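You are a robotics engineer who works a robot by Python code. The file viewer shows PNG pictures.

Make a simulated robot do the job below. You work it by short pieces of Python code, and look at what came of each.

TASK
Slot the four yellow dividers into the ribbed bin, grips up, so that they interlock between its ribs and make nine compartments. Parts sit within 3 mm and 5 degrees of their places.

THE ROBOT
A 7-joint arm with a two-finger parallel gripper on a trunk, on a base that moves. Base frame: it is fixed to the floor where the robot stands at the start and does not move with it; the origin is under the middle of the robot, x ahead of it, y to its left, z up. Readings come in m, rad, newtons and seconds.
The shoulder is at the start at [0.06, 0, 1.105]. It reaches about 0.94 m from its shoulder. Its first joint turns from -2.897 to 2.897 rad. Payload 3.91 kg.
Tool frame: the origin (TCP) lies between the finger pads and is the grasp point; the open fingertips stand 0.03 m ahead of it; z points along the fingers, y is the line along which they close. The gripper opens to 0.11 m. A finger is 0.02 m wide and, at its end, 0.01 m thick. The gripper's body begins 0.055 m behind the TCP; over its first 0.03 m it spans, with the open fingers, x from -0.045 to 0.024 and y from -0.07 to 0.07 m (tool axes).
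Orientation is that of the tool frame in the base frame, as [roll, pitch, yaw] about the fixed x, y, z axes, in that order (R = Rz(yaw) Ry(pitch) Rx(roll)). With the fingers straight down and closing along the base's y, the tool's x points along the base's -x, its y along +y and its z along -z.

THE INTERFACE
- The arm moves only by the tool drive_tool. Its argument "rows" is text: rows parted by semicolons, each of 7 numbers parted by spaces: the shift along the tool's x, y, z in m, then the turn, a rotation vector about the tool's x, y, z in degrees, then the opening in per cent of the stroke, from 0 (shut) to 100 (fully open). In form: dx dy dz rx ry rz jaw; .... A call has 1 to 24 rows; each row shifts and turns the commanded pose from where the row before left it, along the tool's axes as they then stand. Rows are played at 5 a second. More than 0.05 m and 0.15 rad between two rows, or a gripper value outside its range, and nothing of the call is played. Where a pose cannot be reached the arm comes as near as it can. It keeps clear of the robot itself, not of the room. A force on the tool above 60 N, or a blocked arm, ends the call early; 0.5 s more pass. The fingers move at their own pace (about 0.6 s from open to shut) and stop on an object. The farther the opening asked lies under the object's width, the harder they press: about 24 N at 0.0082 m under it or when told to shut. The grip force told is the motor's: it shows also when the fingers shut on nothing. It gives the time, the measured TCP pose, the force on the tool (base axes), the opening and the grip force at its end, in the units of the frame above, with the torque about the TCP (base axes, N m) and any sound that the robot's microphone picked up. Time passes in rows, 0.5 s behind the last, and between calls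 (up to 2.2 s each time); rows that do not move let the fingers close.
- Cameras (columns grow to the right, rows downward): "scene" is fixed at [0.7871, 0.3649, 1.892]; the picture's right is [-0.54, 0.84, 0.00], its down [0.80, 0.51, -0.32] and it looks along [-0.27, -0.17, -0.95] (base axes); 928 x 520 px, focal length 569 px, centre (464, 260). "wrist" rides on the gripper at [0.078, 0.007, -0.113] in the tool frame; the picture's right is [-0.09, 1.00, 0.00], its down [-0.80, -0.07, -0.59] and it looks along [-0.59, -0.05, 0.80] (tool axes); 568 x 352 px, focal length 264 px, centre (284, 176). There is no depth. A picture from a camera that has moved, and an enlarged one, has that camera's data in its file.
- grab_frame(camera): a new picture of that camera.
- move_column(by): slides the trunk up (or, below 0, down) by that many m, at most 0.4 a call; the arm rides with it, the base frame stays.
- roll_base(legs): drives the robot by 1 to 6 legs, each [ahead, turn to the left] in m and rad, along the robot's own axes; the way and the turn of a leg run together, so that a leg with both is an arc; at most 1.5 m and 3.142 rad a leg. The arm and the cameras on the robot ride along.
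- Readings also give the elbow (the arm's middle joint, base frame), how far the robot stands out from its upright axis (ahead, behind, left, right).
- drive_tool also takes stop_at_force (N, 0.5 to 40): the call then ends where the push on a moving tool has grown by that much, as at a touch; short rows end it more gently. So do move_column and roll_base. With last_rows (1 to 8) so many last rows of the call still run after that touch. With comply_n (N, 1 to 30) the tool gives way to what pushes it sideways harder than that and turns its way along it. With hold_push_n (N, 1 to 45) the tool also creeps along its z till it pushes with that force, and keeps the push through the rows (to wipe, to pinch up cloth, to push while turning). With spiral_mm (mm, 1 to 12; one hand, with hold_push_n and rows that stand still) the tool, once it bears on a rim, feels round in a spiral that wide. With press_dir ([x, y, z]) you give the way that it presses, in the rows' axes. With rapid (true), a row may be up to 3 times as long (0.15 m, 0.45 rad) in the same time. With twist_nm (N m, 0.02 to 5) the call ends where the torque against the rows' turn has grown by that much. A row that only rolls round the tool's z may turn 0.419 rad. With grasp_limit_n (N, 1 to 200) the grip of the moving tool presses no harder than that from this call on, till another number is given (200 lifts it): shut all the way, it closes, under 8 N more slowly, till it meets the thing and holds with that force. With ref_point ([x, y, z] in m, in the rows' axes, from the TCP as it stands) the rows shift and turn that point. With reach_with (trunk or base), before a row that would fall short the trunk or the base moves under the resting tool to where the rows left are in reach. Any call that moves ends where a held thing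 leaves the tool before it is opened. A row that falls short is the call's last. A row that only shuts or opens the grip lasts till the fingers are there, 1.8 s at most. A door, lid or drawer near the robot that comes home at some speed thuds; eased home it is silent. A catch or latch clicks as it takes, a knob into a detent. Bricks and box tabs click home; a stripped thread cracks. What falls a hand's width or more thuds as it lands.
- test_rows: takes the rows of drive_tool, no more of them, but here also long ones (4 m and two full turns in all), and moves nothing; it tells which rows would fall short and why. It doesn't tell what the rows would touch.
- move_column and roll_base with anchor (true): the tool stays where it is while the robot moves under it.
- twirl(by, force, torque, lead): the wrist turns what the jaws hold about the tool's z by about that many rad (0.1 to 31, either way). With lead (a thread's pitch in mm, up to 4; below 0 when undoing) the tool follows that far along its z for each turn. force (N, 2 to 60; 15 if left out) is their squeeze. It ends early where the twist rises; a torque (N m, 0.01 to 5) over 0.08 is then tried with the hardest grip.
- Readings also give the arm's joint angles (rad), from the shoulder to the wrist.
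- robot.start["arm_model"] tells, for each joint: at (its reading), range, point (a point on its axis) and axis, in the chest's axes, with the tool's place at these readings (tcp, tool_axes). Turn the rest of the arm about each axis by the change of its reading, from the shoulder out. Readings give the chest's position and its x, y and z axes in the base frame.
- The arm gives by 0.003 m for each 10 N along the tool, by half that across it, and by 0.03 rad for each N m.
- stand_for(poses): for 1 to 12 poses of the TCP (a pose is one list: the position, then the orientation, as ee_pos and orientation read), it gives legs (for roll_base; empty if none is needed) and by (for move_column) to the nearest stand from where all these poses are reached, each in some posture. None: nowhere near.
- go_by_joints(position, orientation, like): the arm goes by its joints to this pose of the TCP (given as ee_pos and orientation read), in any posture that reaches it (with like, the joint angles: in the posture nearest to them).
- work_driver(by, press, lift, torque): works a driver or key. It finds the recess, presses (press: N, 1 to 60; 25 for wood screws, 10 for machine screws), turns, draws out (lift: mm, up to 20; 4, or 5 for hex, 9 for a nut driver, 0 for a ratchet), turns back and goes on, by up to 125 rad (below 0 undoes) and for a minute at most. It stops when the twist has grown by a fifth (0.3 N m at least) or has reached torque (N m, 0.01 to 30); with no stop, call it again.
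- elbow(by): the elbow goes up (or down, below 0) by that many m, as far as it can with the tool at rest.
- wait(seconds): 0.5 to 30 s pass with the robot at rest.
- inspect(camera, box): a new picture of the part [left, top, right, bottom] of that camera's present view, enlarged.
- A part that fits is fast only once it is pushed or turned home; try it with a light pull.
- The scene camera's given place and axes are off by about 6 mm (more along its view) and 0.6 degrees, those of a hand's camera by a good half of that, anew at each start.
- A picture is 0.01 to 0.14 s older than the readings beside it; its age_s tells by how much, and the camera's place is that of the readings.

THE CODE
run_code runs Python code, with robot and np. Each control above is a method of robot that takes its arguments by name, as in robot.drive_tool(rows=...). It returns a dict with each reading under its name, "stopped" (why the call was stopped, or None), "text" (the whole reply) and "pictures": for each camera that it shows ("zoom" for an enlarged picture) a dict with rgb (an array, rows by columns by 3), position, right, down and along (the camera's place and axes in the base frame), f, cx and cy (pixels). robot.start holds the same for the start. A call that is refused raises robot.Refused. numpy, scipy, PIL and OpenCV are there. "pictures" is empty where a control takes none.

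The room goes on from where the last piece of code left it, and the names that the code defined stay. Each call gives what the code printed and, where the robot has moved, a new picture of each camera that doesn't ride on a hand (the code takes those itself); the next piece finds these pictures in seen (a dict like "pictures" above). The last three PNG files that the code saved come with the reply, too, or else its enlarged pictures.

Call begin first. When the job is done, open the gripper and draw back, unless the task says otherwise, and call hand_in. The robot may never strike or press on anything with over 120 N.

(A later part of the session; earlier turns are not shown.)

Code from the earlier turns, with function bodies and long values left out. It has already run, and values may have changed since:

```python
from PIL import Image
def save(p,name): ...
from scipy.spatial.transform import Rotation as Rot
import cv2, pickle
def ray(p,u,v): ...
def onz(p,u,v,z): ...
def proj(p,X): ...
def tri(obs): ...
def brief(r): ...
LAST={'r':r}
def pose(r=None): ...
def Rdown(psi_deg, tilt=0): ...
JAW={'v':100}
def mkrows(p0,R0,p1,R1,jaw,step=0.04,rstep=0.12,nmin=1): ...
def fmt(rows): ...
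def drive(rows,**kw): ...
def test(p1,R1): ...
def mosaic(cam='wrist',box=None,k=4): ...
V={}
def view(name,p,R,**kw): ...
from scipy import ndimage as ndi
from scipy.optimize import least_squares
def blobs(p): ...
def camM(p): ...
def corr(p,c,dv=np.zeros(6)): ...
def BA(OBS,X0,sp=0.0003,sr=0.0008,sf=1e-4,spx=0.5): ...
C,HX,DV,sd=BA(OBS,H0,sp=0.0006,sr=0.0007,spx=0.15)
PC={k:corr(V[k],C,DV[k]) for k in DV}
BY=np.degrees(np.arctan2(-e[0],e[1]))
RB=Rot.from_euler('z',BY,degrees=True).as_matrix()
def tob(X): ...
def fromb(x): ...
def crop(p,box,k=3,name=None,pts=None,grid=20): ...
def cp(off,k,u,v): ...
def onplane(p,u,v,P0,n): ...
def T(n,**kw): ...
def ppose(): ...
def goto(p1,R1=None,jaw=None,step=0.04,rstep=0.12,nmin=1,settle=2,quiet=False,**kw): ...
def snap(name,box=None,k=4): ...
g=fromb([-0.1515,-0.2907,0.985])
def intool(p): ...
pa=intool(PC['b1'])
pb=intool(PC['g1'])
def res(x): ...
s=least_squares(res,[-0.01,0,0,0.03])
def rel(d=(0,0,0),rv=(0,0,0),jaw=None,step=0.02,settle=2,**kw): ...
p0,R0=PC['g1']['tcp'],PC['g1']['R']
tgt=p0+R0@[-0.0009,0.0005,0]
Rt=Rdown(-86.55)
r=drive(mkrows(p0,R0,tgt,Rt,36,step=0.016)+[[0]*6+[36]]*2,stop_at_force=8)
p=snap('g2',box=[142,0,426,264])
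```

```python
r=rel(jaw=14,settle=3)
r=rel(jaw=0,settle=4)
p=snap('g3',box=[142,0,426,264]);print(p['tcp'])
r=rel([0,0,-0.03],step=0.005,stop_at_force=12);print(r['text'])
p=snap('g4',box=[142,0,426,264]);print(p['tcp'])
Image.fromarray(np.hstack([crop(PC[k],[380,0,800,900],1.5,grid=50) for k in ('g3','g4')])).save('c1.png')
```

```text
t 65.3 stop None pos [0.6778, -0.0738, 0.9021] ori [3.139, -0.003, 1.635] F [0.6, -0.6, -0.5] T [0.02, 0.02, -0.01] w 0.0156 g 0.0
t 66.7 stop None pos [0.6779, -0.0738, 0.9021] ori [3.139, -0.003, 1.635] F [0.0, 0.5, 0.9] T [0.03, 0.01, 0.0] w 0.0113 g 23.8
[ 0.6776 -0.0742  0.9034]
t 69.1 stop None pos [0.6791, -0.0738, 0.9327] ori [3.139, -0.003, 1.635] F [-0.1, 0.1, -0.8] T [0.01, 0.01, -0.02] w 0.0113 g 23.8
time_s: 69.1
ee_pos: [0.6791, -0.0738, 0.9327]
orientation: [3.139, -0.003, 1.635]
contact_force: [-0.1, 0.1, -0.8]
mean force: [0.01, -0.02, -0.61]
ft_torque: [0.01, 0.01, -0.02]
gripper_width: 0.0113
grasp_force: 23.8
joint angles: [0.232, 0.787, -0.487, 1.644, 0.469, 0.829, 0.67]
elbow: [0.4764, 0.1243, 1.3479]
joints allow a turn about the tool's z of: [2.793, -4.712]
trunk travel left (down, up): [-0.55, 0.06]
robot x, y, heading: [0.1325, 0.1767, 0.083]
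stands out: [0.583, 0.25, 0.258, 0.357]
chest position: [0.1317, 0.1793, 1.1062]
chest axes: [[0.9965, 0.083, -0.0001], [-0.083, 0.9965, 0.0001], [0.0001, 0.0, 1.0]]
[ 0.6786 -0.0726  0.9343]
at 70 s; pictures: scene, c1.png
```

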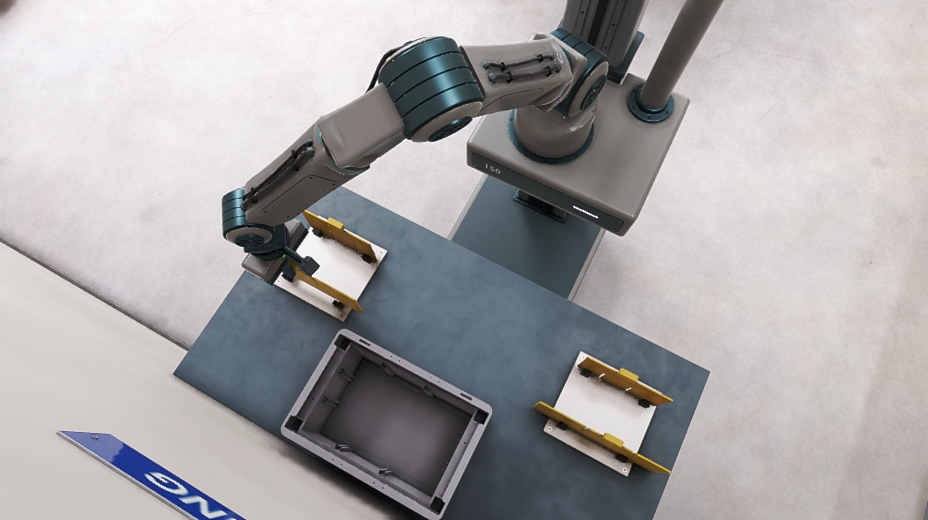

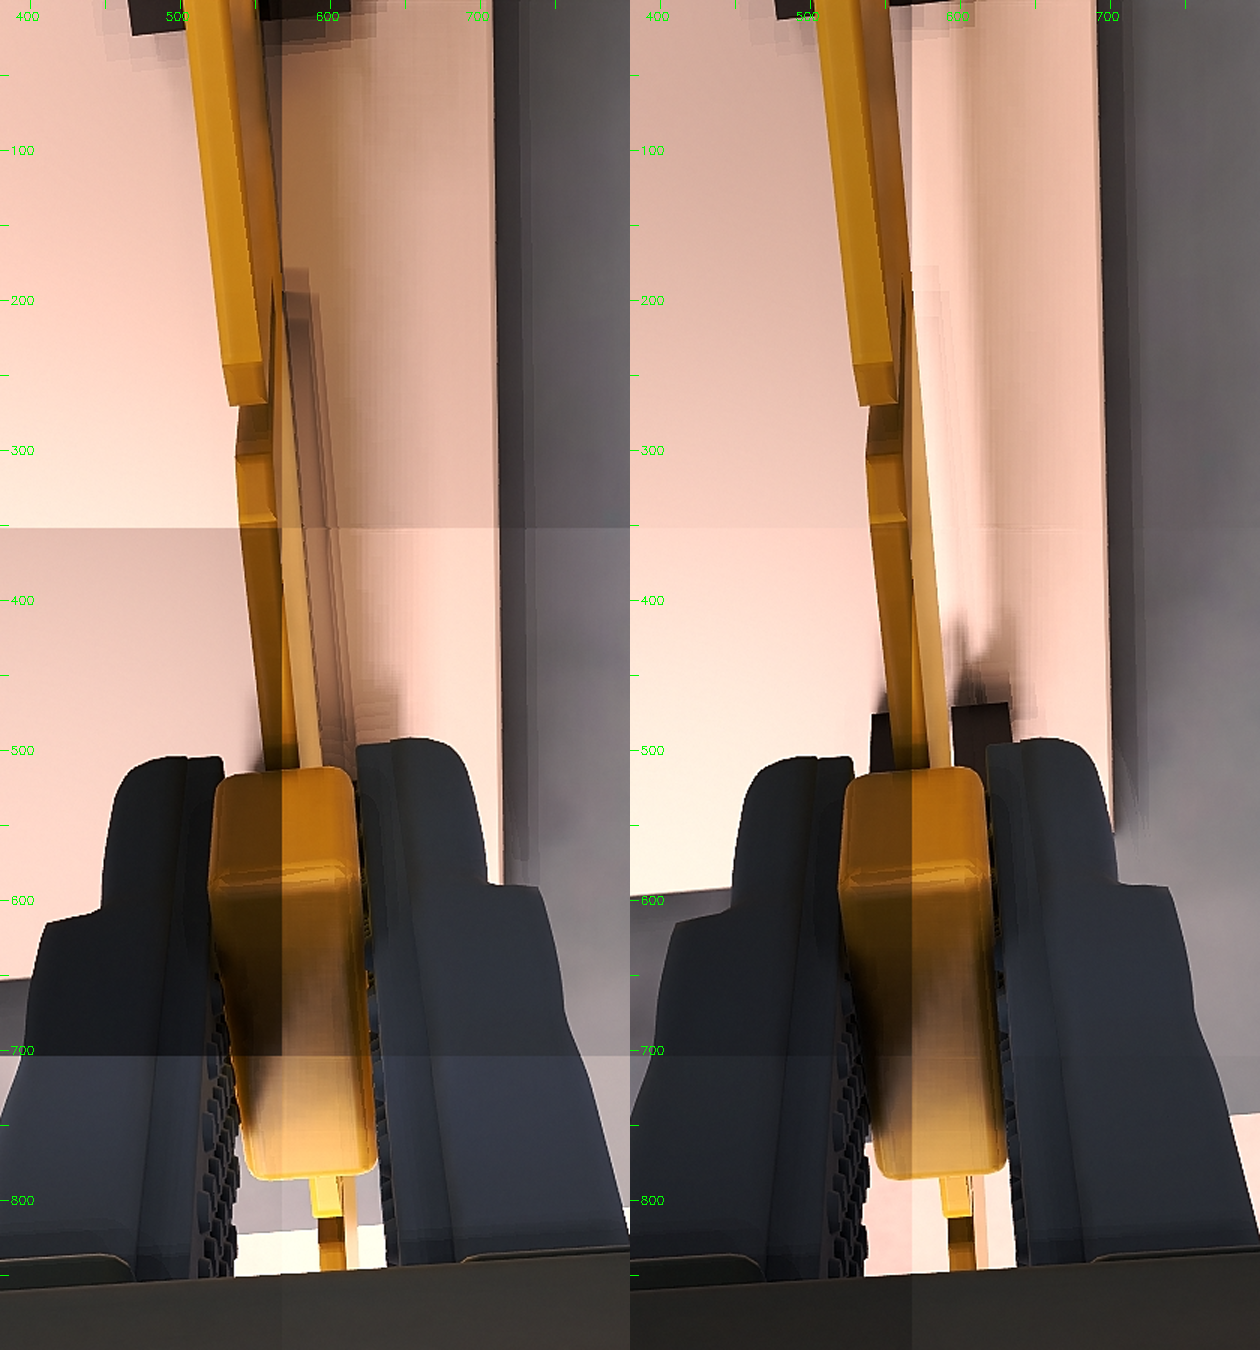

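```python
pt=intool(PC['g4'])
def c4(u,v): return 380+(u-630)/1.5,v/1.5
zt=0.0109
for n,uv in [('L0',(816,0)),('R0',(856,0)),('L1',(853,365)),('R1',(892,362)),('L2',(870,524)),('R2',(906,520)),('L3',(945,1217)),('R3',(973,1216))]:
    print(n,np.round(1000*onz(pt,*c4(*uv),zt),2))
for uv in [(891,0),(950,767)]: print('bot',np.round(1000*onz(pt,*c4(*uv),zt+0.1045),2))
p0,R0=ppose()
goto([p0[0],p0[1],1.075],R0,step=0.03)
tg=fromb([0.020,-0.0125,1.075])
goto(tg,Rdown(BY-90),step=0.03)
p=snap('h1');crop(p,[0,0,2272,1056],0.7,'c1.png',grid=100)
```

```text
L0 [72.11 -0.38 10.9 ]
R0 [71.87  2.23 10.9 ]
L1 [49.56 -0.54 10.9 ]
R1 [49.5   2.35 10.9 ]
L2 [37.8  -0.55 10.9 ]
R2 [37.85  2.29 10.9 ]
L3 [-35.74  -0.54  10.9 ]
R3 [-35.87   2.42  10.9 ]
bot [ 66.13   2.84 115.4 ]
bot [-35.57   2.02 115.4 ]
at [ 0.6795 -0.0751  1.0715] err mm [ 0.9 -2.5 -3.5] rot err deg [ 0.06 -0.01 -0.02] read [0.6794, -0.0752, 1.0723] F [0.1, 0.2, -1.1] w 0.0113 j [0.183, 0.602, -0.572, 1.529, 0.351, 1.115, 0.761]
at [0.8296 0.2206 1.0764] err mm [0.8 4.2 1.4] rot err deg [ 0.03 -0.02  0.1 ] read [0.8288, 0.2202, 1.075] F [-0.3, -0.5, -0.8] w 0.0113 j [-0.227, 0.829, -0.51, 1.093, 0.38, 1.309, 1.339]
at 75 s; pictures: scene, c1.png
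```

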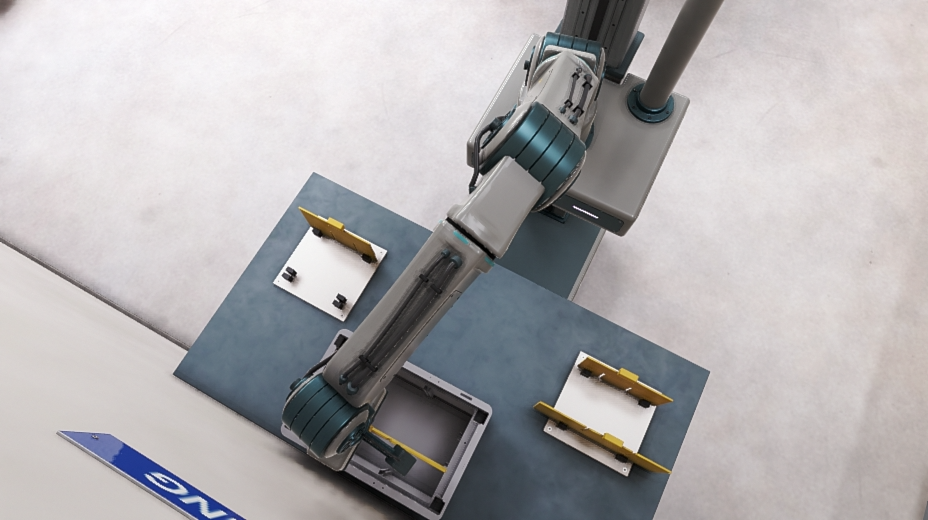

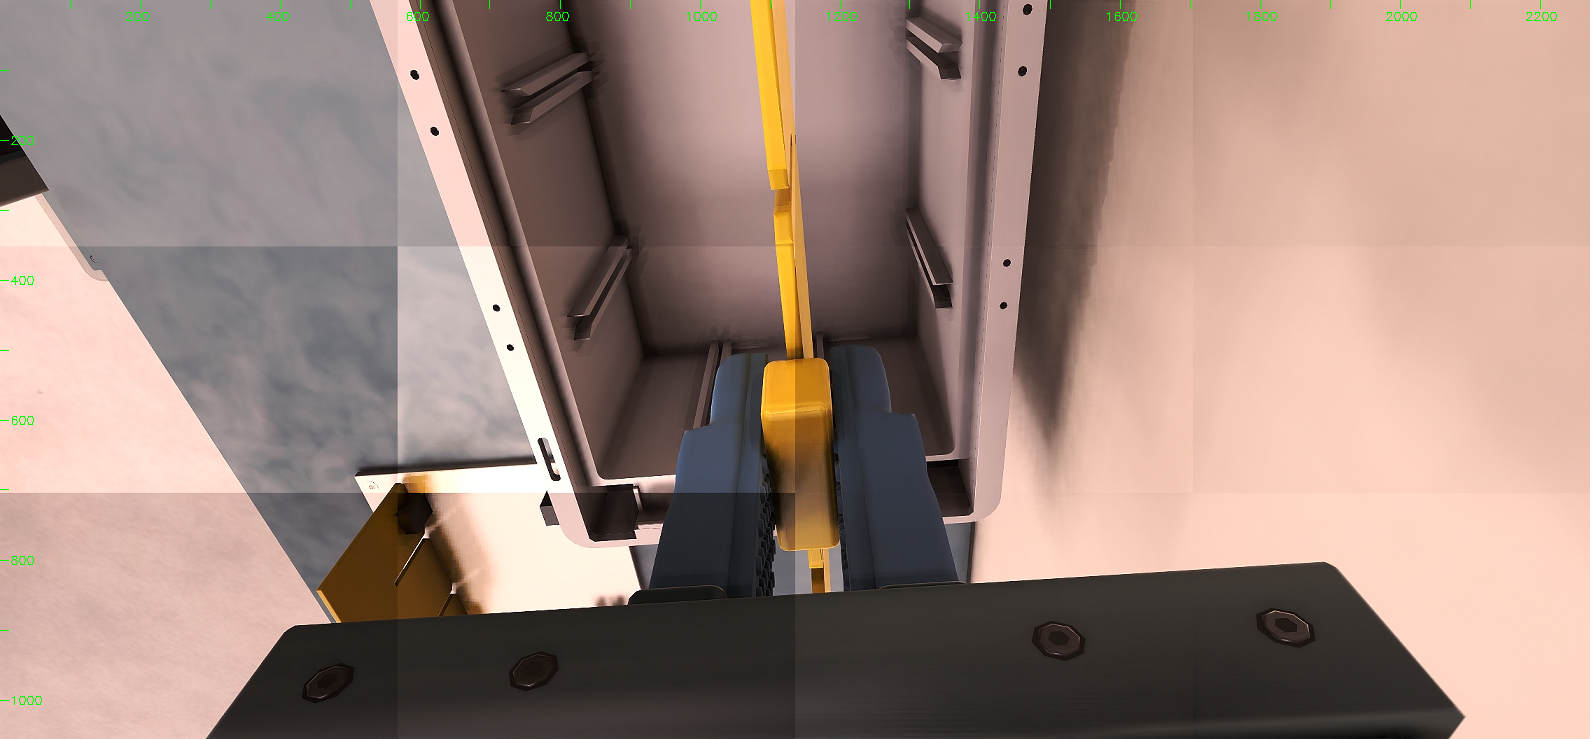

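```python
def locate(name='t',box=None,show=True):
    p=snap(name,box=box);b=blobs(p);uv=proj(p,HX);ob=[]
    for j in range(8):
        if not(8<uv[j,0]<p['rgb'].shape[1]-8 and 8<uv[j,1]<p['rgb'].shape[0]-8): continue
        d=np.linalg.norm(b[:,:2]-uv[j],axis=1);i=d.argmin()
        if d[i]<22: ob.append((j,b[i,:2]))
    def res(x): 
        q=corr(V[name],C,x);return np.concatenate([np.ravel([(proj(q,HX[j])-u)/0.15 for j,u in ob]),x[:3]/0.002,x[3:]/0.001])
    s=least_squares(res,np.zeros(6),x_scale=1e-3,loss='soft_l1',f_scale=2)
    q=corr(V[name],C,s.x);PC[name]=q
    if show: print('holes',[j for j,u in ob],'maxres px',np.round(np.abs(s.fun[:-6]).max()*0.15,2) if ob else None,'dev',np.round(s.x*1000,1))
    return q
HAND={}
def report(q):
    # divider corners in bin frame
    o=HAND['o'];out=[]
    for x,z in [(HAND['xa'],0.1045),(HAND['xb'],0.1045),(0,0)]:
        out.append(tob(q['tcp']+q['R']@(o+HAND['R']@[x,0,z]))*1000)
    print('bottom a',np.round(out[0],1),'bottom b',np.round(out[1],1),'top mid',np.round(out[2],1),'F',LAST['r']['contact_force'])
def align(q,xy,psi,zbot,**kw):
    Rt=Rdown(BY+psi)@HAND['R'].T
    pt=fromb([xy[0],xy[1],zbot+0.1045])-Rt@HAND['o']
    rows=mkrows(q['tcp'],q['R'],pt,Rt,JAW['v'],step=kw.pop('step',0.005))+[[0]*6+[JAW['v']]]*2
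    r=drive(rows,**kw);brief(r);return r
HAND.update(o=np.array([0.0010,0.0009,0.0106]),R=np.eye(3),xa=0.1325,xb=-0.1075)
q=locate();report(q)
align(q,(0.020,-0.0125),-90,0.935,stop_at_force=5)
q=locate();report(q)
align(q,(0.020,-0.0125),-90,0.922,stop_at_force=5)
q=locate();report(q)
r=robot.inspect(camera='scene',box=[380,400,520,510]);save(r['pictures']['zoom'],'c2.png')
crop(q,[0,0,2272,1056],0.7,'c1.png',grid=100)
```

```text
holes [0, 1, 2, 3, 4, 5, 6, 7] maxres px 0.2 dev [-0.5 -0.5 -1.3 -0.7  1.  -0.1]
bottom a [ 21.1 124.  960. ] bottom b [  21.4 -116.   960.1] top mid [  21.3   -8.4 1064.6] F [-0.4, -0.4, -1.7]
t 77.1 stop None pos [0.8281, 0.2133, 1.0516] ori [-3.14, 0.0, 1.648] F [-0.3, -0.7, -0.1] T [-0.02, 0.02, -0.03] w 0.0113 g 23.9
holes [0, 1, 2, 3, 4, 5, 6] maxres px 0.1 dev [-0.5  0.5  0.2 -1.   0.1  0.2]
bottom a [ 19.3 118.3 936.5] bottom b [  19.6 -121.7  936.4] top mid [  19.5  -14.3 1040.9] F [-0.5, -0.2, -0.6]
t 78.9 stop None pos [0.8286, 0.2155, 1.0376] ori [-3.14, 0.0, 1.648] F [0.1, 0.5, -0.5] T [-0.03, -0.01, -0.01] w 0.0113 g 24.0
holes [0, 1, 2, 3, 4, 5, 6] maxres px 0.09 dev [-0.5  0.5 -0.4 -0.9 -0.4  0.2]
bottom a [ 20.2 120.3 922.2] bottom b [  20.5 -119.7  922. ] top mid [  20.4  -12.2 1026.6] F [-0.2, 0.2, -0.7]
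at 80 s; pictures: scene, c2.png, c1.png
```

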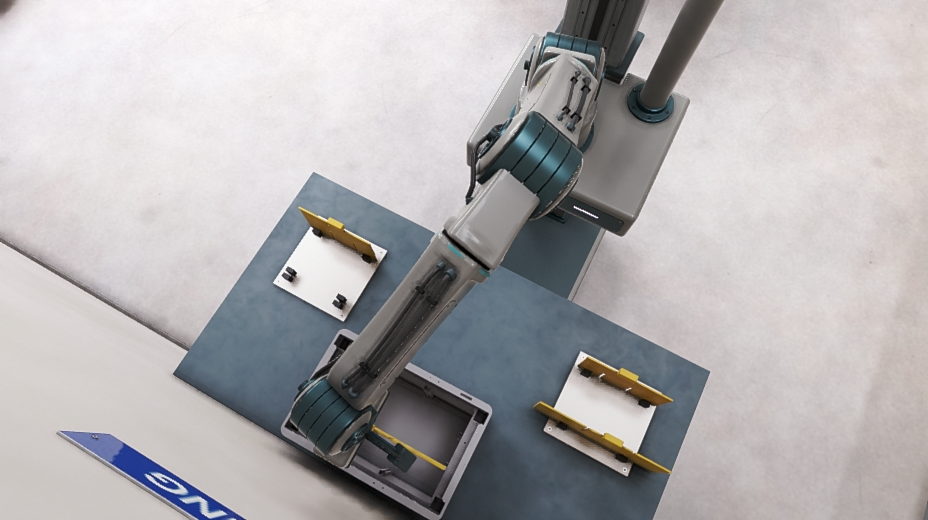

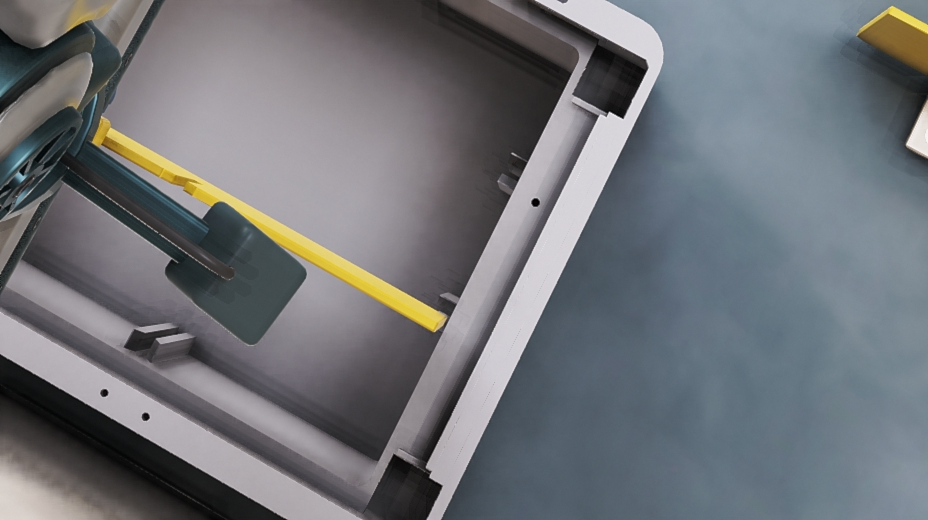

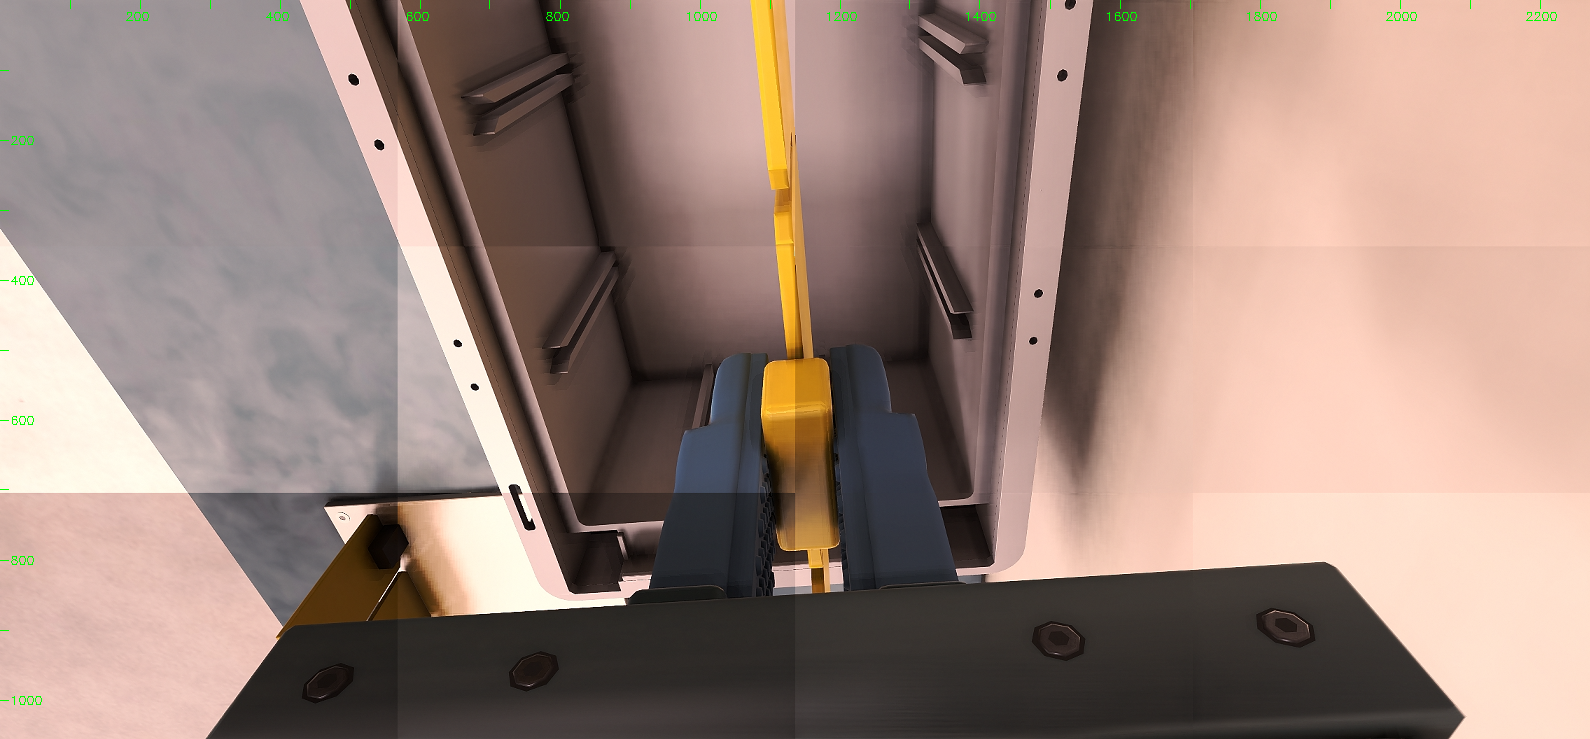

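```python
r=align(q,(0.020,-0.0125),-90,0.898,step=0.004,stop_at_force=4)
q=locate();report(q)
if not r['stopped']:
    r=align(q,(0.020,-0.0125),-90,0.872,step=0.003,stop_at_force=4)
    q=locate();report(q)
r=robot.inspect(camera='scene',box=[380,410,520,500]);save(r['pictures']['zoom'],'c2.png')
crop(q,[0,0,2272,1056],0.7,'c1.png',grid=100)
```

```text
t 81.7 stop None pos [0.8273, 0.2151, 1.0137] ori [-3.14, 0.001, 1.64] F [0.5, -0.3, -0.4] T [-0.08, 0.01, 0.0] w 0.0113 g 23.8
holes [0, 1, 2, 3, 4, 5, 6] maxres px 0.12 dev [-0.   0.6 -0.1 -0.5  0.8  0.5]
bottom a [ 19.9 120.  897.9] bottom b [  18.2 -120.   897.8] top mid [  19.1  -12.5 1002.4] F [0.3, 0.2, 0.0]
t 84.7 stop None pos [0.8283, 0.2154, 0.9869] ori [-3.14, -0.001, 1.647] F [-0.2, -0.6, -0.3] T [-0.01, 0.0, 0.06] w 0.0113 g 24.6
holes [0, 1, 2, 3, 4, 5, 6, 7] maxres px 0.16 dev [-0.4 -0.4 -0.6  1.2 -1.1  0.6]
bottom a [ 20.2 120.3 871.8] bottom b [  20.  -119.7  871.9] top mid [ 20.3 -12.2 976.3] F [-0.2, 0.9, 0.4]
at 85 s; pictures: scene, c2.png, c1.png
```

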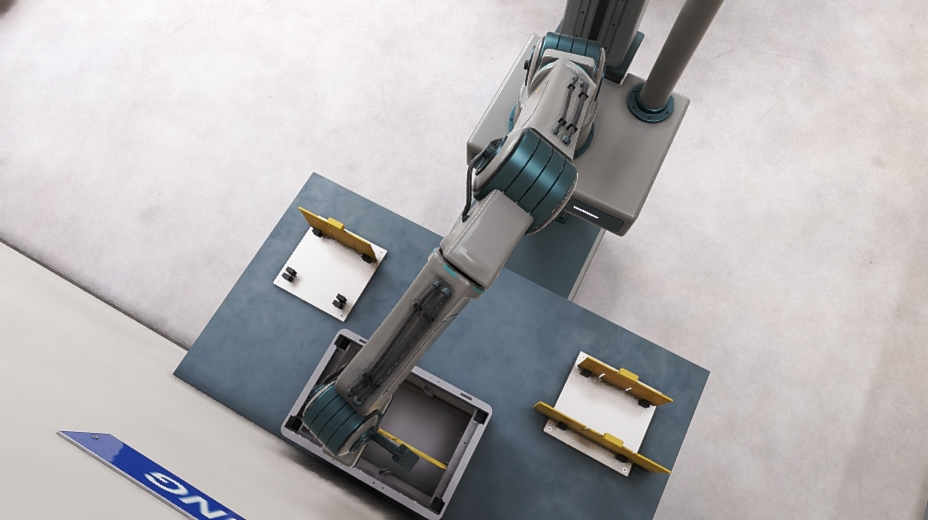

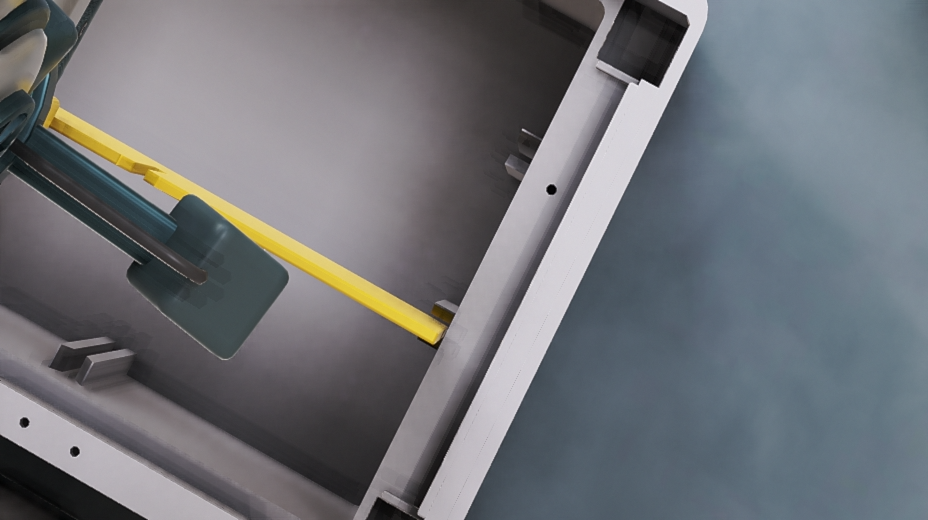

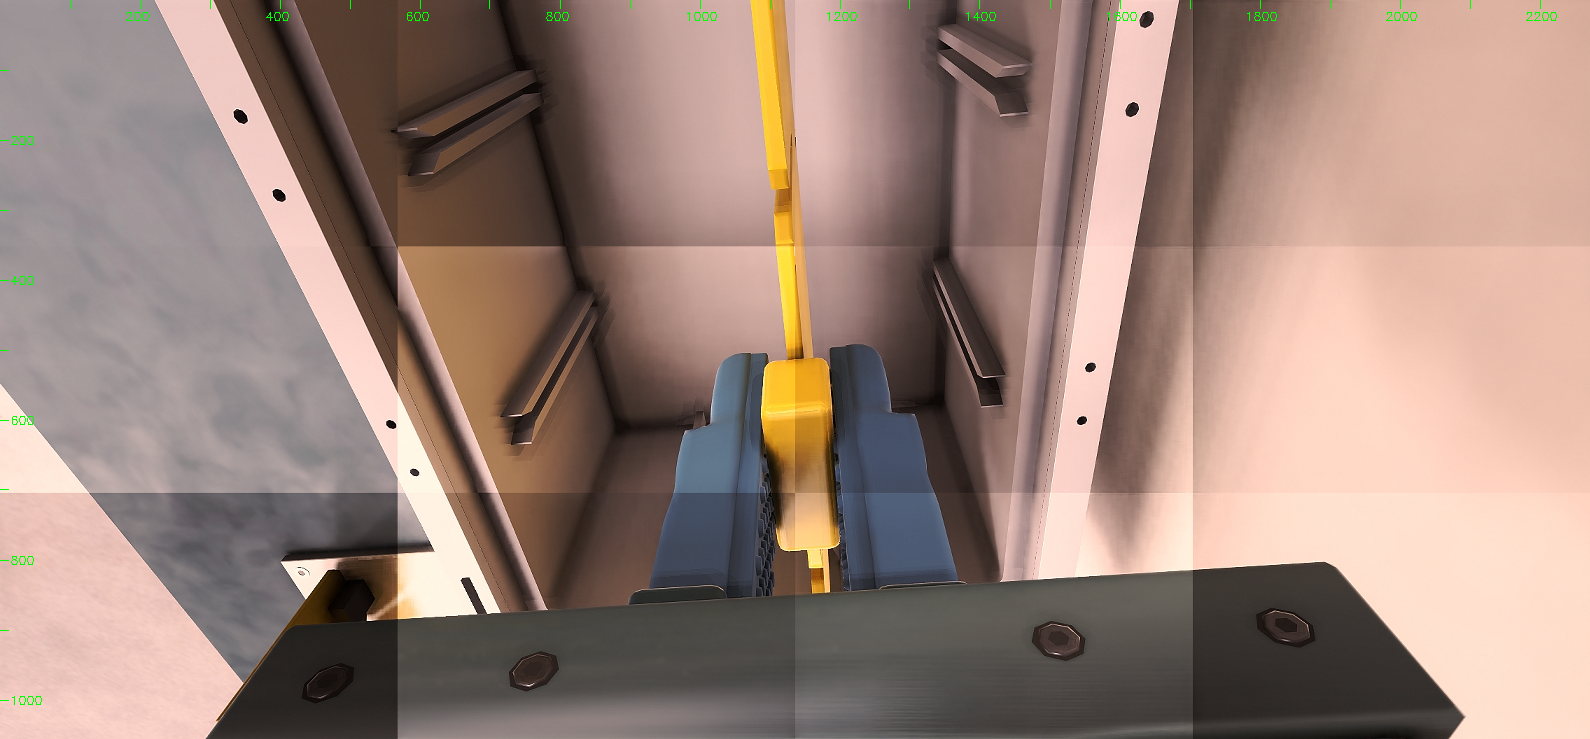

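```python
for zb in (0.845,0.818,0.793):
    r=align(q,(0.020,-0.0125),-90,zb,step=0.004,stop_at_force=5)
    q=locate();report(q)
    if r['stopped']: break
else:
    r=rel([0,0,0.014],step=0.001,stop_at_force=3);print(r['text'])
    q=locate();report(q)
crop(q,[0,0,2272,1056],0.7,'c1.png',grid=100)
```

```text
t 87.3 stop None pos [0.8272, 0.2175, 0.9608] ori [-3.141, 0.001, 1.649] F [0.3, -0.4, -1.1] T [-0.01, -0.05, 0.08] w 0.0113 g 23.8
holes [0, 1, 2, 3, 4, 5, 6, 7] maxres px 0.15 dev [-0.6 -0.2 -0.4 -1.1  0.7 -0. ]
bottom a [ 20.1 120.8 845.2] bottom b [  20.1 -119.2  845. ] top mid [ 20.  -11.8 949.5] F [1.2, -0.2, -1.2]
t 89.9 stop None pos [0.8277, 0.214, 0.933] ori [-3.14, 0.0, 1.647] F [-0.4, -0.3, -0.9] T [-0.02, -0.01, 0.05] w 0.0113 g 24.6
holes [0, 1, 2, 3, 4, 5, 6] maxres px 0.16 dev [-0.1  0.3 -0.1  1.3 -2.5  0.1]
bottom a [ 20.2 119.5 818.4] bottom b [  20.1 -120.5  818.5] top mid [ 20.2 -12.9 922.9] F [0.7, 0.3, -0.9]
t 92.5 stop None pos [0.8284, 0.2157, 0.9078] ori [-3.14, 0.0, 1.647] F [-0.3, -0.4, -1.2] T [0.02, 0.01, 0.04] w 0.0113 g 23.8
holes [1] maxres px 0.0 dev [ 0.2  0.9 -1.4  0.  -0.  -0. ]
bottom a [ 20.  120.3 792.4] bottom b [  20.2 -119.7  792.7] top mid [ 20.3 -12.1 897.1] F [-0.3, 1.5, -0.6]
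STOPPED stopped in row 7: the force on the tool changed by as much as was asked; the commanded pose now lies on the row's line, as far along as the tool got
t 95.1 stop stopped in row 7: the force on the tool changed by as much as was asked; the commanded pose now lies on the row's line, as far along as the tool got pos [0.828, 0.2158, 0.902] ori [-3.14, -0.002, 1.647] F [-0.2, -0.8, -0.2] T [0.05, -0.01, 0.0] w 0.0113 g 24.4
time_s: 95.1
ee_pos: [0.828, 0.2158, 0.902]
orientation: [-3.14, -0.002, 1.647]
contact_force: [-0.2, -0.8, -0.2]
ft_torque: [0.05, -0.01, 0.0]
gripper_width: 0.0113
grasp_force: 24.4
joint angles: [-0.202, 1.019, -0.433, 1.237, 0.447, 0.979, 1.281]
elbow: [0.5241, 0.2665, 1.2748]
joints allow a turn about the tool's z of: [1.92, -5.061]
trunk travel left (down, up): [-0.55, 0.06]
robot x, y, heading: [0.1325, 0.1767, 0.083]
stands out: [0.754, 0.25, 0.258, 0.258]
chest position: [0.1316, 0.1795, 1.1062]
chest axes: [[0.9966, 0.0829, 0.0], [-0.0829, 0.9966, -0.0001], [0.0, 0.0001, 1.0]]
stopped in row 7: the force on the tool changed by as much as was asked; the commanded pose now lies on the row's line, as far along as the tool got
holes [1] maxres px 0.0 dev [ 0.6  0.3 -1.1  0.  -0.  -0. ]
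bottom a [ 19.3 119.6 786.4] bottom b [  19.  -120.4  785.8] top mid [ 19.4 -13.2 890.6] F [0.0, -0.1, 0.2]
at 96 s; pictures: scene, c1.png
```

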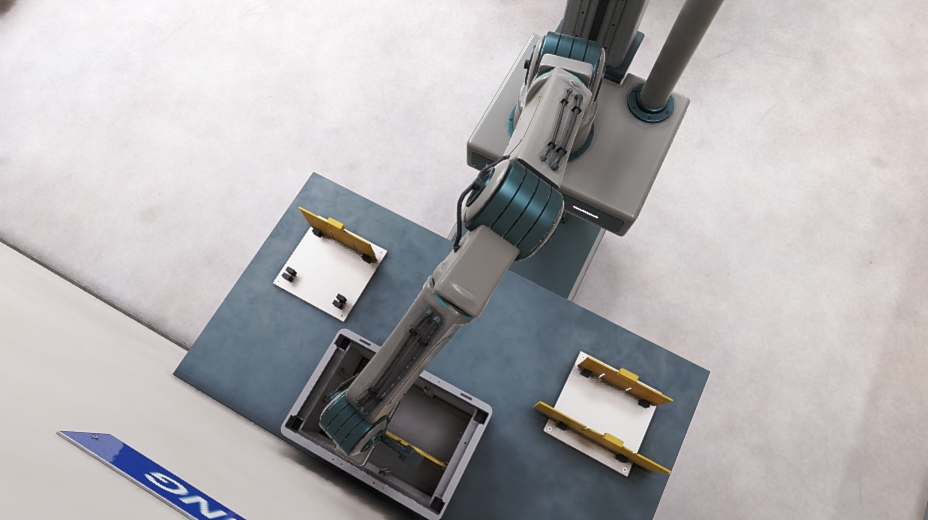

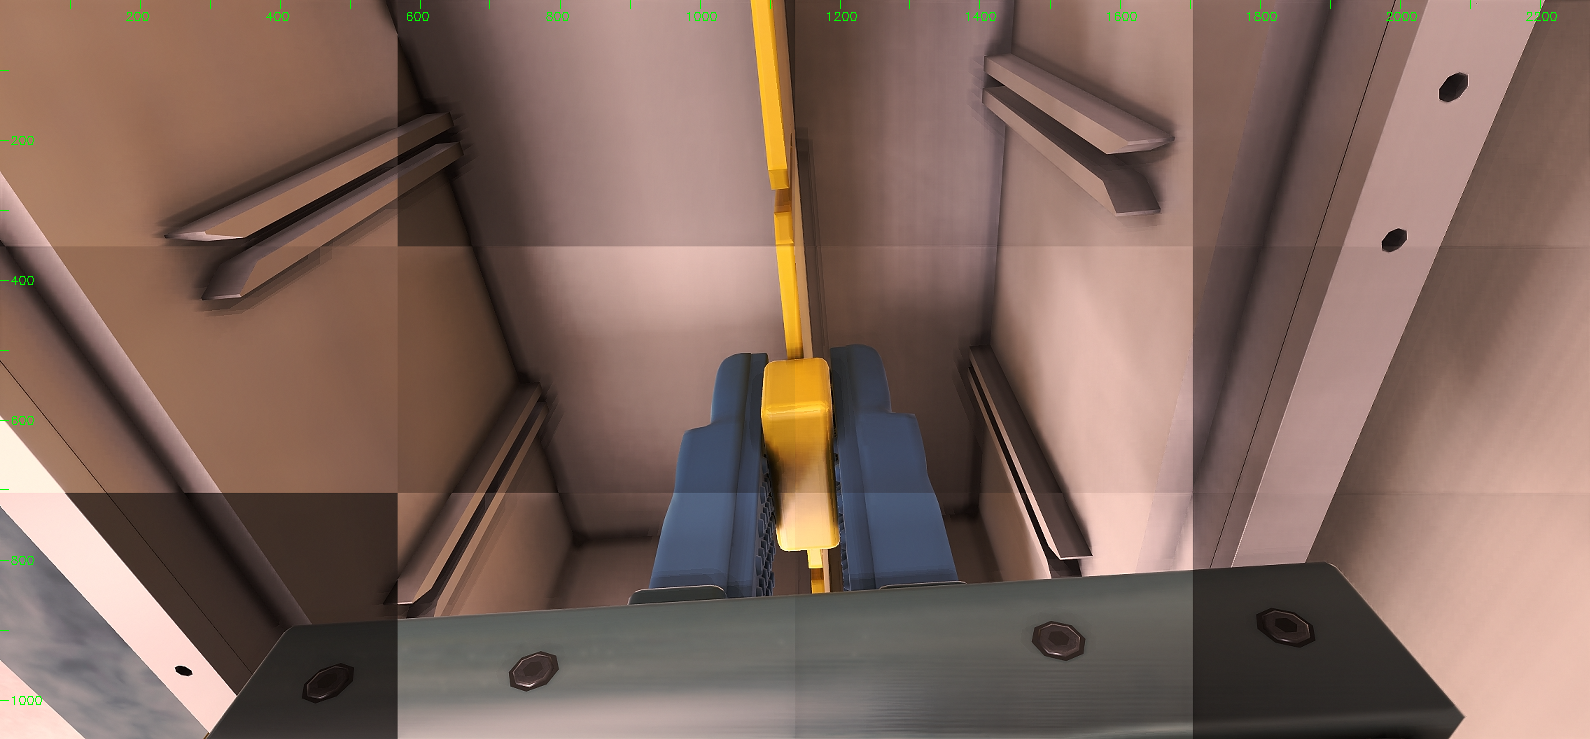

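```python
def blobs(p):
    g=p['rgb'].astype(np.float32).mean(2);out=[]
    bg=cv2.morphologyEx(cv2.GaussianBlur(g,(0,0),1.5),cv2.MORPH_CLOSE,cv2.getStructuringElement(cv2.MORPH_ELLIPSE,(55,55)))
    m=(g<0.55*bg)&(bg>100)
    lab,n=ndi.label(m)
    for i,s in enumerate(ndi.find_objects(lab)):
        a=(lab[s]==i+1);A=a.sum();h,w=a.shape
        if 12<A<1800 and max(h,w)/min(h,w)<2.2 and A/(h*w)>0.55:
            yy,xx=np.nonzero(a);out.append((xx.mean()+s[1].start+0.5,yy.mean()+s[0].start+0.5,A))
    return np.array(out)
q=locate();report(q)
r=rel(jaw=30,settle=4)
r=rel([0,0,-0.05],step=0.01,stop_at_force=6)
r=rel([0,0,-0.09],step=0.03)
r=rel(jaw=100,settle=3)
goto([0.76,0.225,1.04],Rdown(BY))
q=locate('a1');crop(q,[300,0,2000,900],0.9,'c1.png',grid=100)
```

```text
holes [1] maxres px 0.0 dev [ 0.6  0.3 -1.1  0.  -0.  -0. ]
bottom a [ 19.3 119.6 786.4] bottom b [  19.  -120.4  785.8] top mid [ 19.4 -13.2 890.6] F [0.4, 0.5, 0.5]
t 97.7 stop None pos [0.8282, 0.2147, 0.903] ori [-3.14, -0.002, 1.647] F [-0.4, 0.1, -0.6] T [0.0, 0.02, -0.01] w 0.0323 g 0.0
t 100.2 stop None pos [0.8296, 0.2151, 0.9536] ori [-3.14, -0.002, 1.647] F [-0.7, 0.1, -0.1] T [0.04, 0.0, -0.01] w 0.0323 g 0.0
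t 101.5 stop None pos [0.8281, 0.2145, 1.0418] ori [-3.14, -0.002, 1.647] F [0.5, 0.0, -0.2] T [-0.03, -0.01, 0.0] w 0.0323 g 0.0
t 102.8 stop None pos [0.8284, 0.2147, 1.0416] ori [-3.14, -0.002, 1.647] F [0.3, 0.1, -0.5] T [0.02, 0.0, -0.02] w 0.1097 g 0.1
at [0.7595 0.2254 1.0421] err mm [-0.5  0.4  2.1] rot err deg [-0.21  0.15  0.49] read [0.7588, 0.2261, 1.0408] F [0.3, 0.3, 0.2] w 0.1097 j [-0.084, 0.621, -0.136, 1.492, 0.087, 1.035, -0.073]
holes [0, 1, 2, 3, 4, 5, 6, 7] maxres px 0.14 dev [ 0.5  0.3 -1.5 -0.1  0.1  0.5]
at 107 s; pictures: scene, c1.png
```

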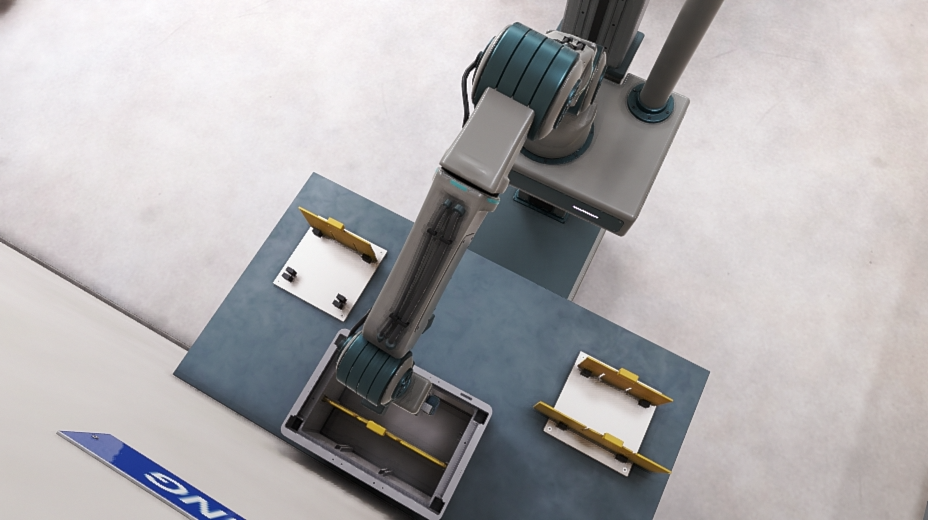

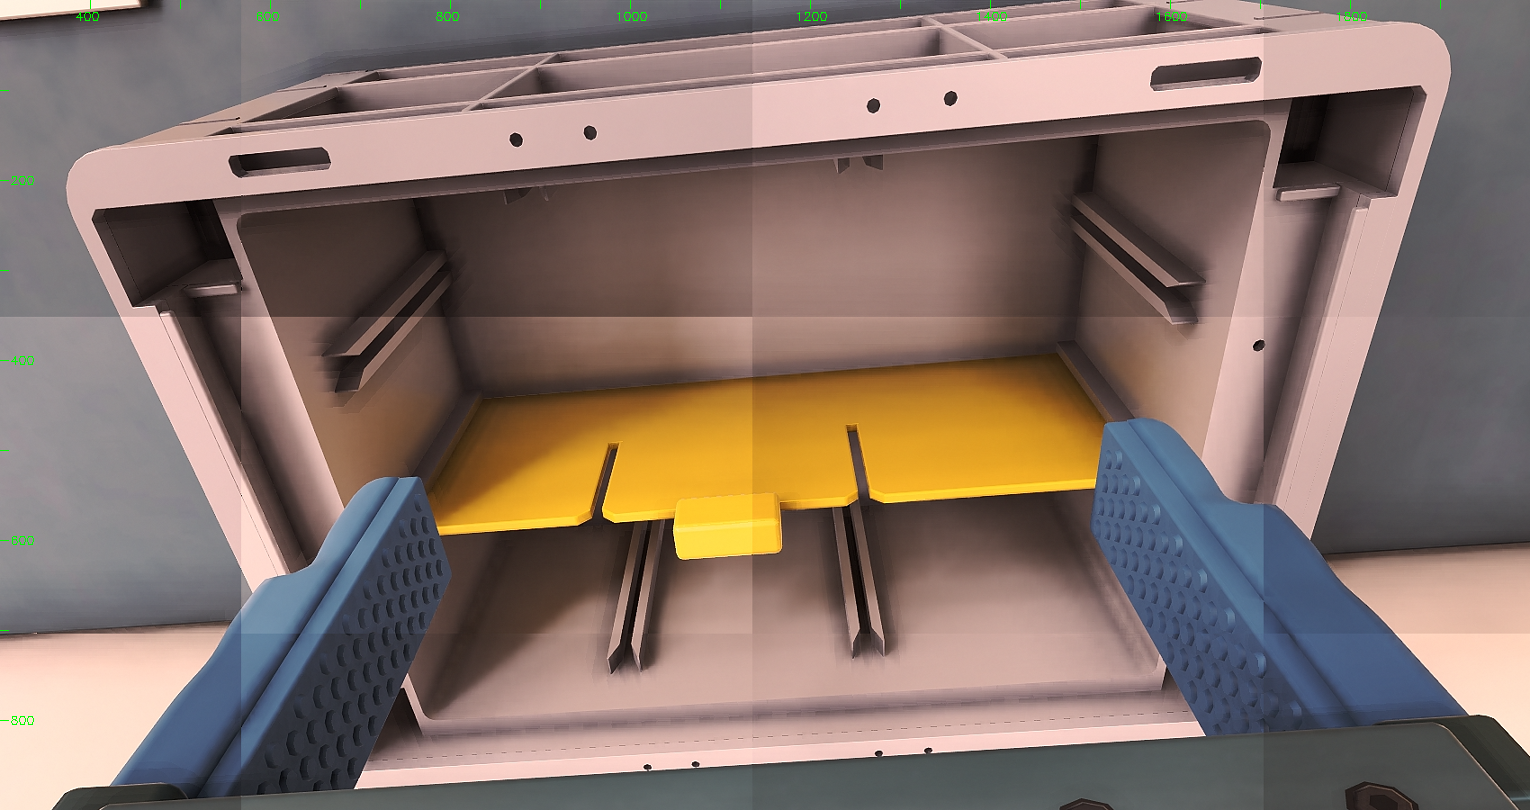

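```python
for n,uv in [('n1a',(609,443)),('n1b',(620,442)),('n2a',(846,425)),('n2b',(858,424)),('top',(500,524)),('top',(1050,482)),('bot',(520,396)),('bot',(1030,356))]:
    print(n,np.round(1000*tob(onplane(q,*cp((300,0),0.9,*uv),fromb([0.0185,0,0]),RB[:,0])),1))
g=fromb([-0.1495,0.3445,0.985]);print(g)
r=rel(jaw=36,settle=1)
goto([0.66,0.45,1.04],Rdown(60))
goto(g,Rdown(BY+90))
p=snap('g1',box=[142,0,426,264]);crop(p,[0,0,1136,1056],1.2,'c1.png',grid=50)
```

```text
n1a [ 18.5 -57.1 838.2]
n1b [ 18.5 -53.1 838. ]
n2a [ 18.5  28.1 838.4]
n2b [ 18.5  32.3 838.3]
top [ 18.5 -85.2 892.1]
top [ 18.5  86.8 891. ]
bot [  18.5 -100.1  786.8]
bot [ 18.5 104.2 787.7]
[0.6327 0.5595 0.985 ]
t 107.8 stop None pos [0.7593, 0.2261, 1.0403] ori [-3.136, -0.001, -3.059] F [-0.2, -0.3, -0.6] T [0.02, -0.03, 0.03] w 0.0396 g 0.1
at [0.6629 0.4485 1.0391] err mm [ 2.9 -1.5 -0.9] rot err deg [-0.35 -0.26 -0.31] read [0.6618, 0.4486, 1.0386] F [-0.6, 0.1, 0.1] w 0.0396 j [-0.356, 0.552, 0.106, 1.621, -0.075, 0.972, -0.471]
at [0.6282 0.5634 0.9849] err mm [-4.5  3.9 -0.1] rot err deg [0.05 0.3  0.15] read [0.6272, 0.5637, 0.9838] F [-0.1, 0.4, -0.3] w 0.0396 j [-0.459, 0.723, 0.257, 1.506, -0.202, 0.941, -0.794]
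at 113 s; pictures: scene, c1.png
```

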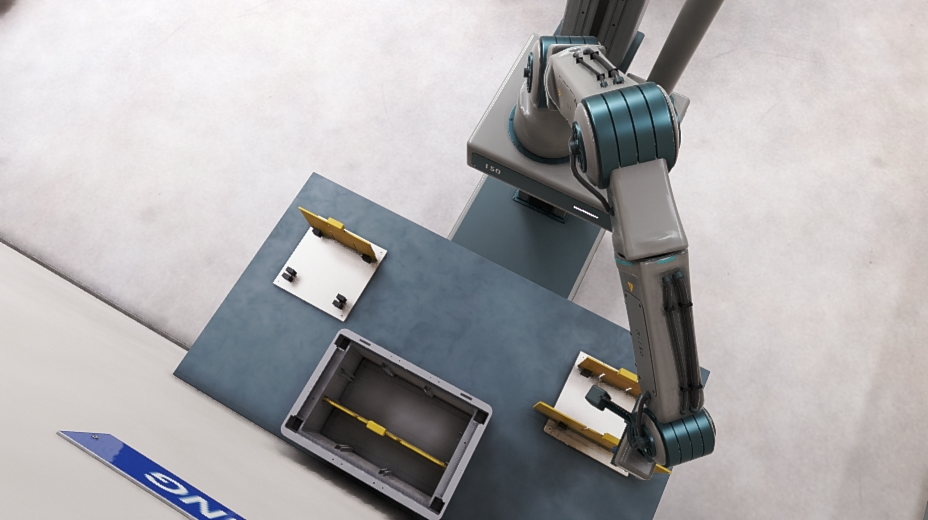

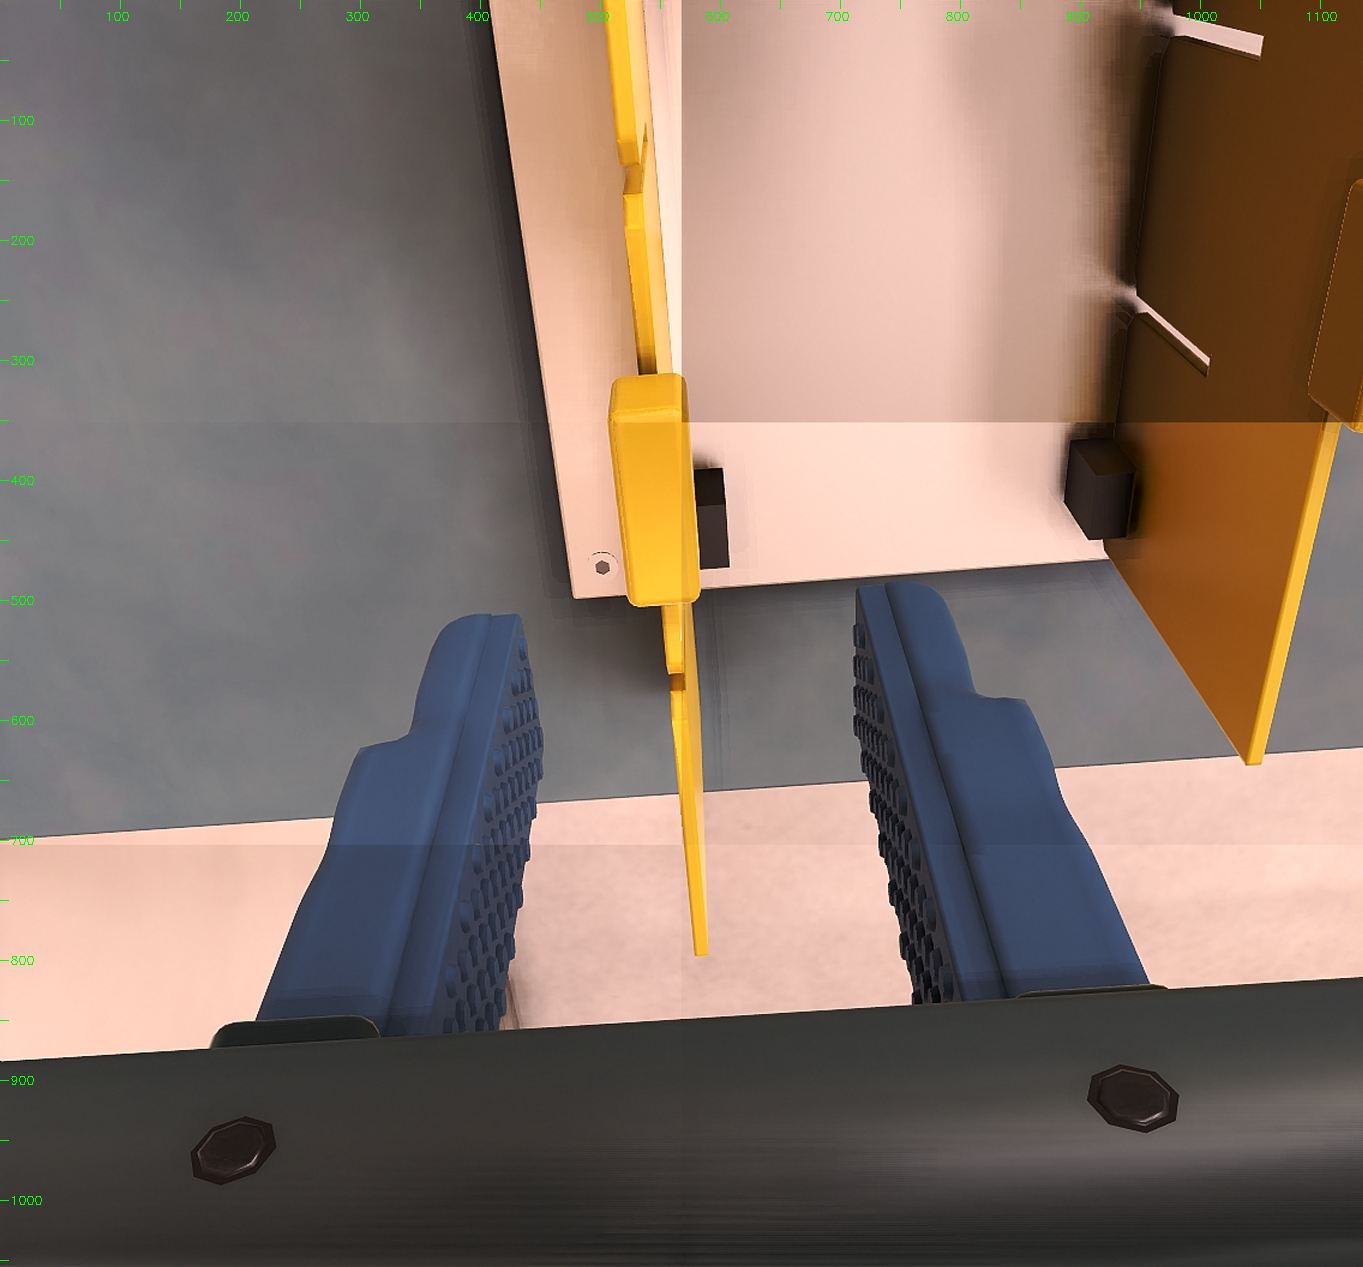

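```python
def meas(p,pts,k=1.2):
    out={}
    for n,uv,z in pts:
        X=onz(p,uv[0]/k,uv[1]/k,z);out[n]=X;print(n,np.round(1000*X,1),'bin',np.round(1000*tob(X),1),'tool',np.round(1000*p['R'].T@(X-p['tcp']),1))
    return out
def pregrasp(p,m,z=0.9045):
    a=(m['fL']+m['fR'])/2;b=(m['nL']+m['nR'])/2
    d=a-b;psi=np.degrees(np.arctan2(d[1],d[0]))
    g=(m['g1']+m['g2']+m['g3']+m['g4'])/4
    Rt=Rdown(psi);t=g-Rt@[0.0,0.0008,0];t[2]=z
    print('psi',psi,'target',t)
    return t,Rt
m=meas(p,[('fL',(695,956),0.8925),('fR',(708,955),0.8925),('nL',(604,0),0.8925),('nR',(625,0),0.8925),('g1',(627,607),0.9112),('g2',(700,602),0.9112),('g3',(609,413),0.9112),('g4',(686,407),0.9112)])
t,Rt=pregrasp(p,m)
goto([t[0],t[1],0.955],Rt,step=0.01)
goto(t,Rt,step=0.01,stop_at_force=8)
p=snap('g2',box=[142,0,426,264]);crop(p,[300,0,860,900],1.5,'c1.png',grid=50)
```

```text
fL [627.3 668.6 892.5] bin [-146.7  453.7  892.5] tool [-105.3   -7.6   92.7]
fR [624.4 668.4 892.5] bin [-149.5  453.7  892.5] tool [-105.3   -4.7   92.7]
nL [638.1 495.6 892.5] bin [-149.   280.3  892.5] tool [68.1 -5.  92.4]
nR [635.3 495.6 892.5] bin [-151.8  280.6  892.5] tool [67.8 -2.2 92.4]
g1 [637.7 576.3 911.2] bin [-143.2  360.8  911.2] tool [-12.4 -10.8  73.8]
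g2 [625.9 575.6 911.2] bin [-155.   361.1  911.2] tool [-12.7   1.1  73.9]
g3 [639.1 545.1 911.2] bin [-144.2  329.6  911.2] tool [18.8 -9.7 73.7]
g4 [627.8 544.4 911.2] bin [-155.6  329.8  911.2] tool [18.6  1.6 73.8]
psi 93.59030632277744 target [0.6334 0.5604 0.9045]
at [0.6347 0.5592 0.9547] err mm [ 1.3 -1.2 -0.3] rot err deg [0.36 0.06 0.07] read [0.6343, 0.5609, 0.9543] F [-0.4, 0.1, -0.6] w 0.0396 j [-0.457, 0.77, 0.244, 1.513, -0.213, 0.881, -0.782]
at [0.6349 0.5606 0.9047] err mm [1.4 0.2 0.2] rot err deg [-0.2  -0.24  0.01] read [0.6336, 0.5616, 0.9041] F [-0.5, 0.5, -0.4] w 0.0396 j [-0.476, 0.852, 0.222, 1.52, -0.239, 0.796, -0.759]
at 117 s; pictures: scene, c1.png
```

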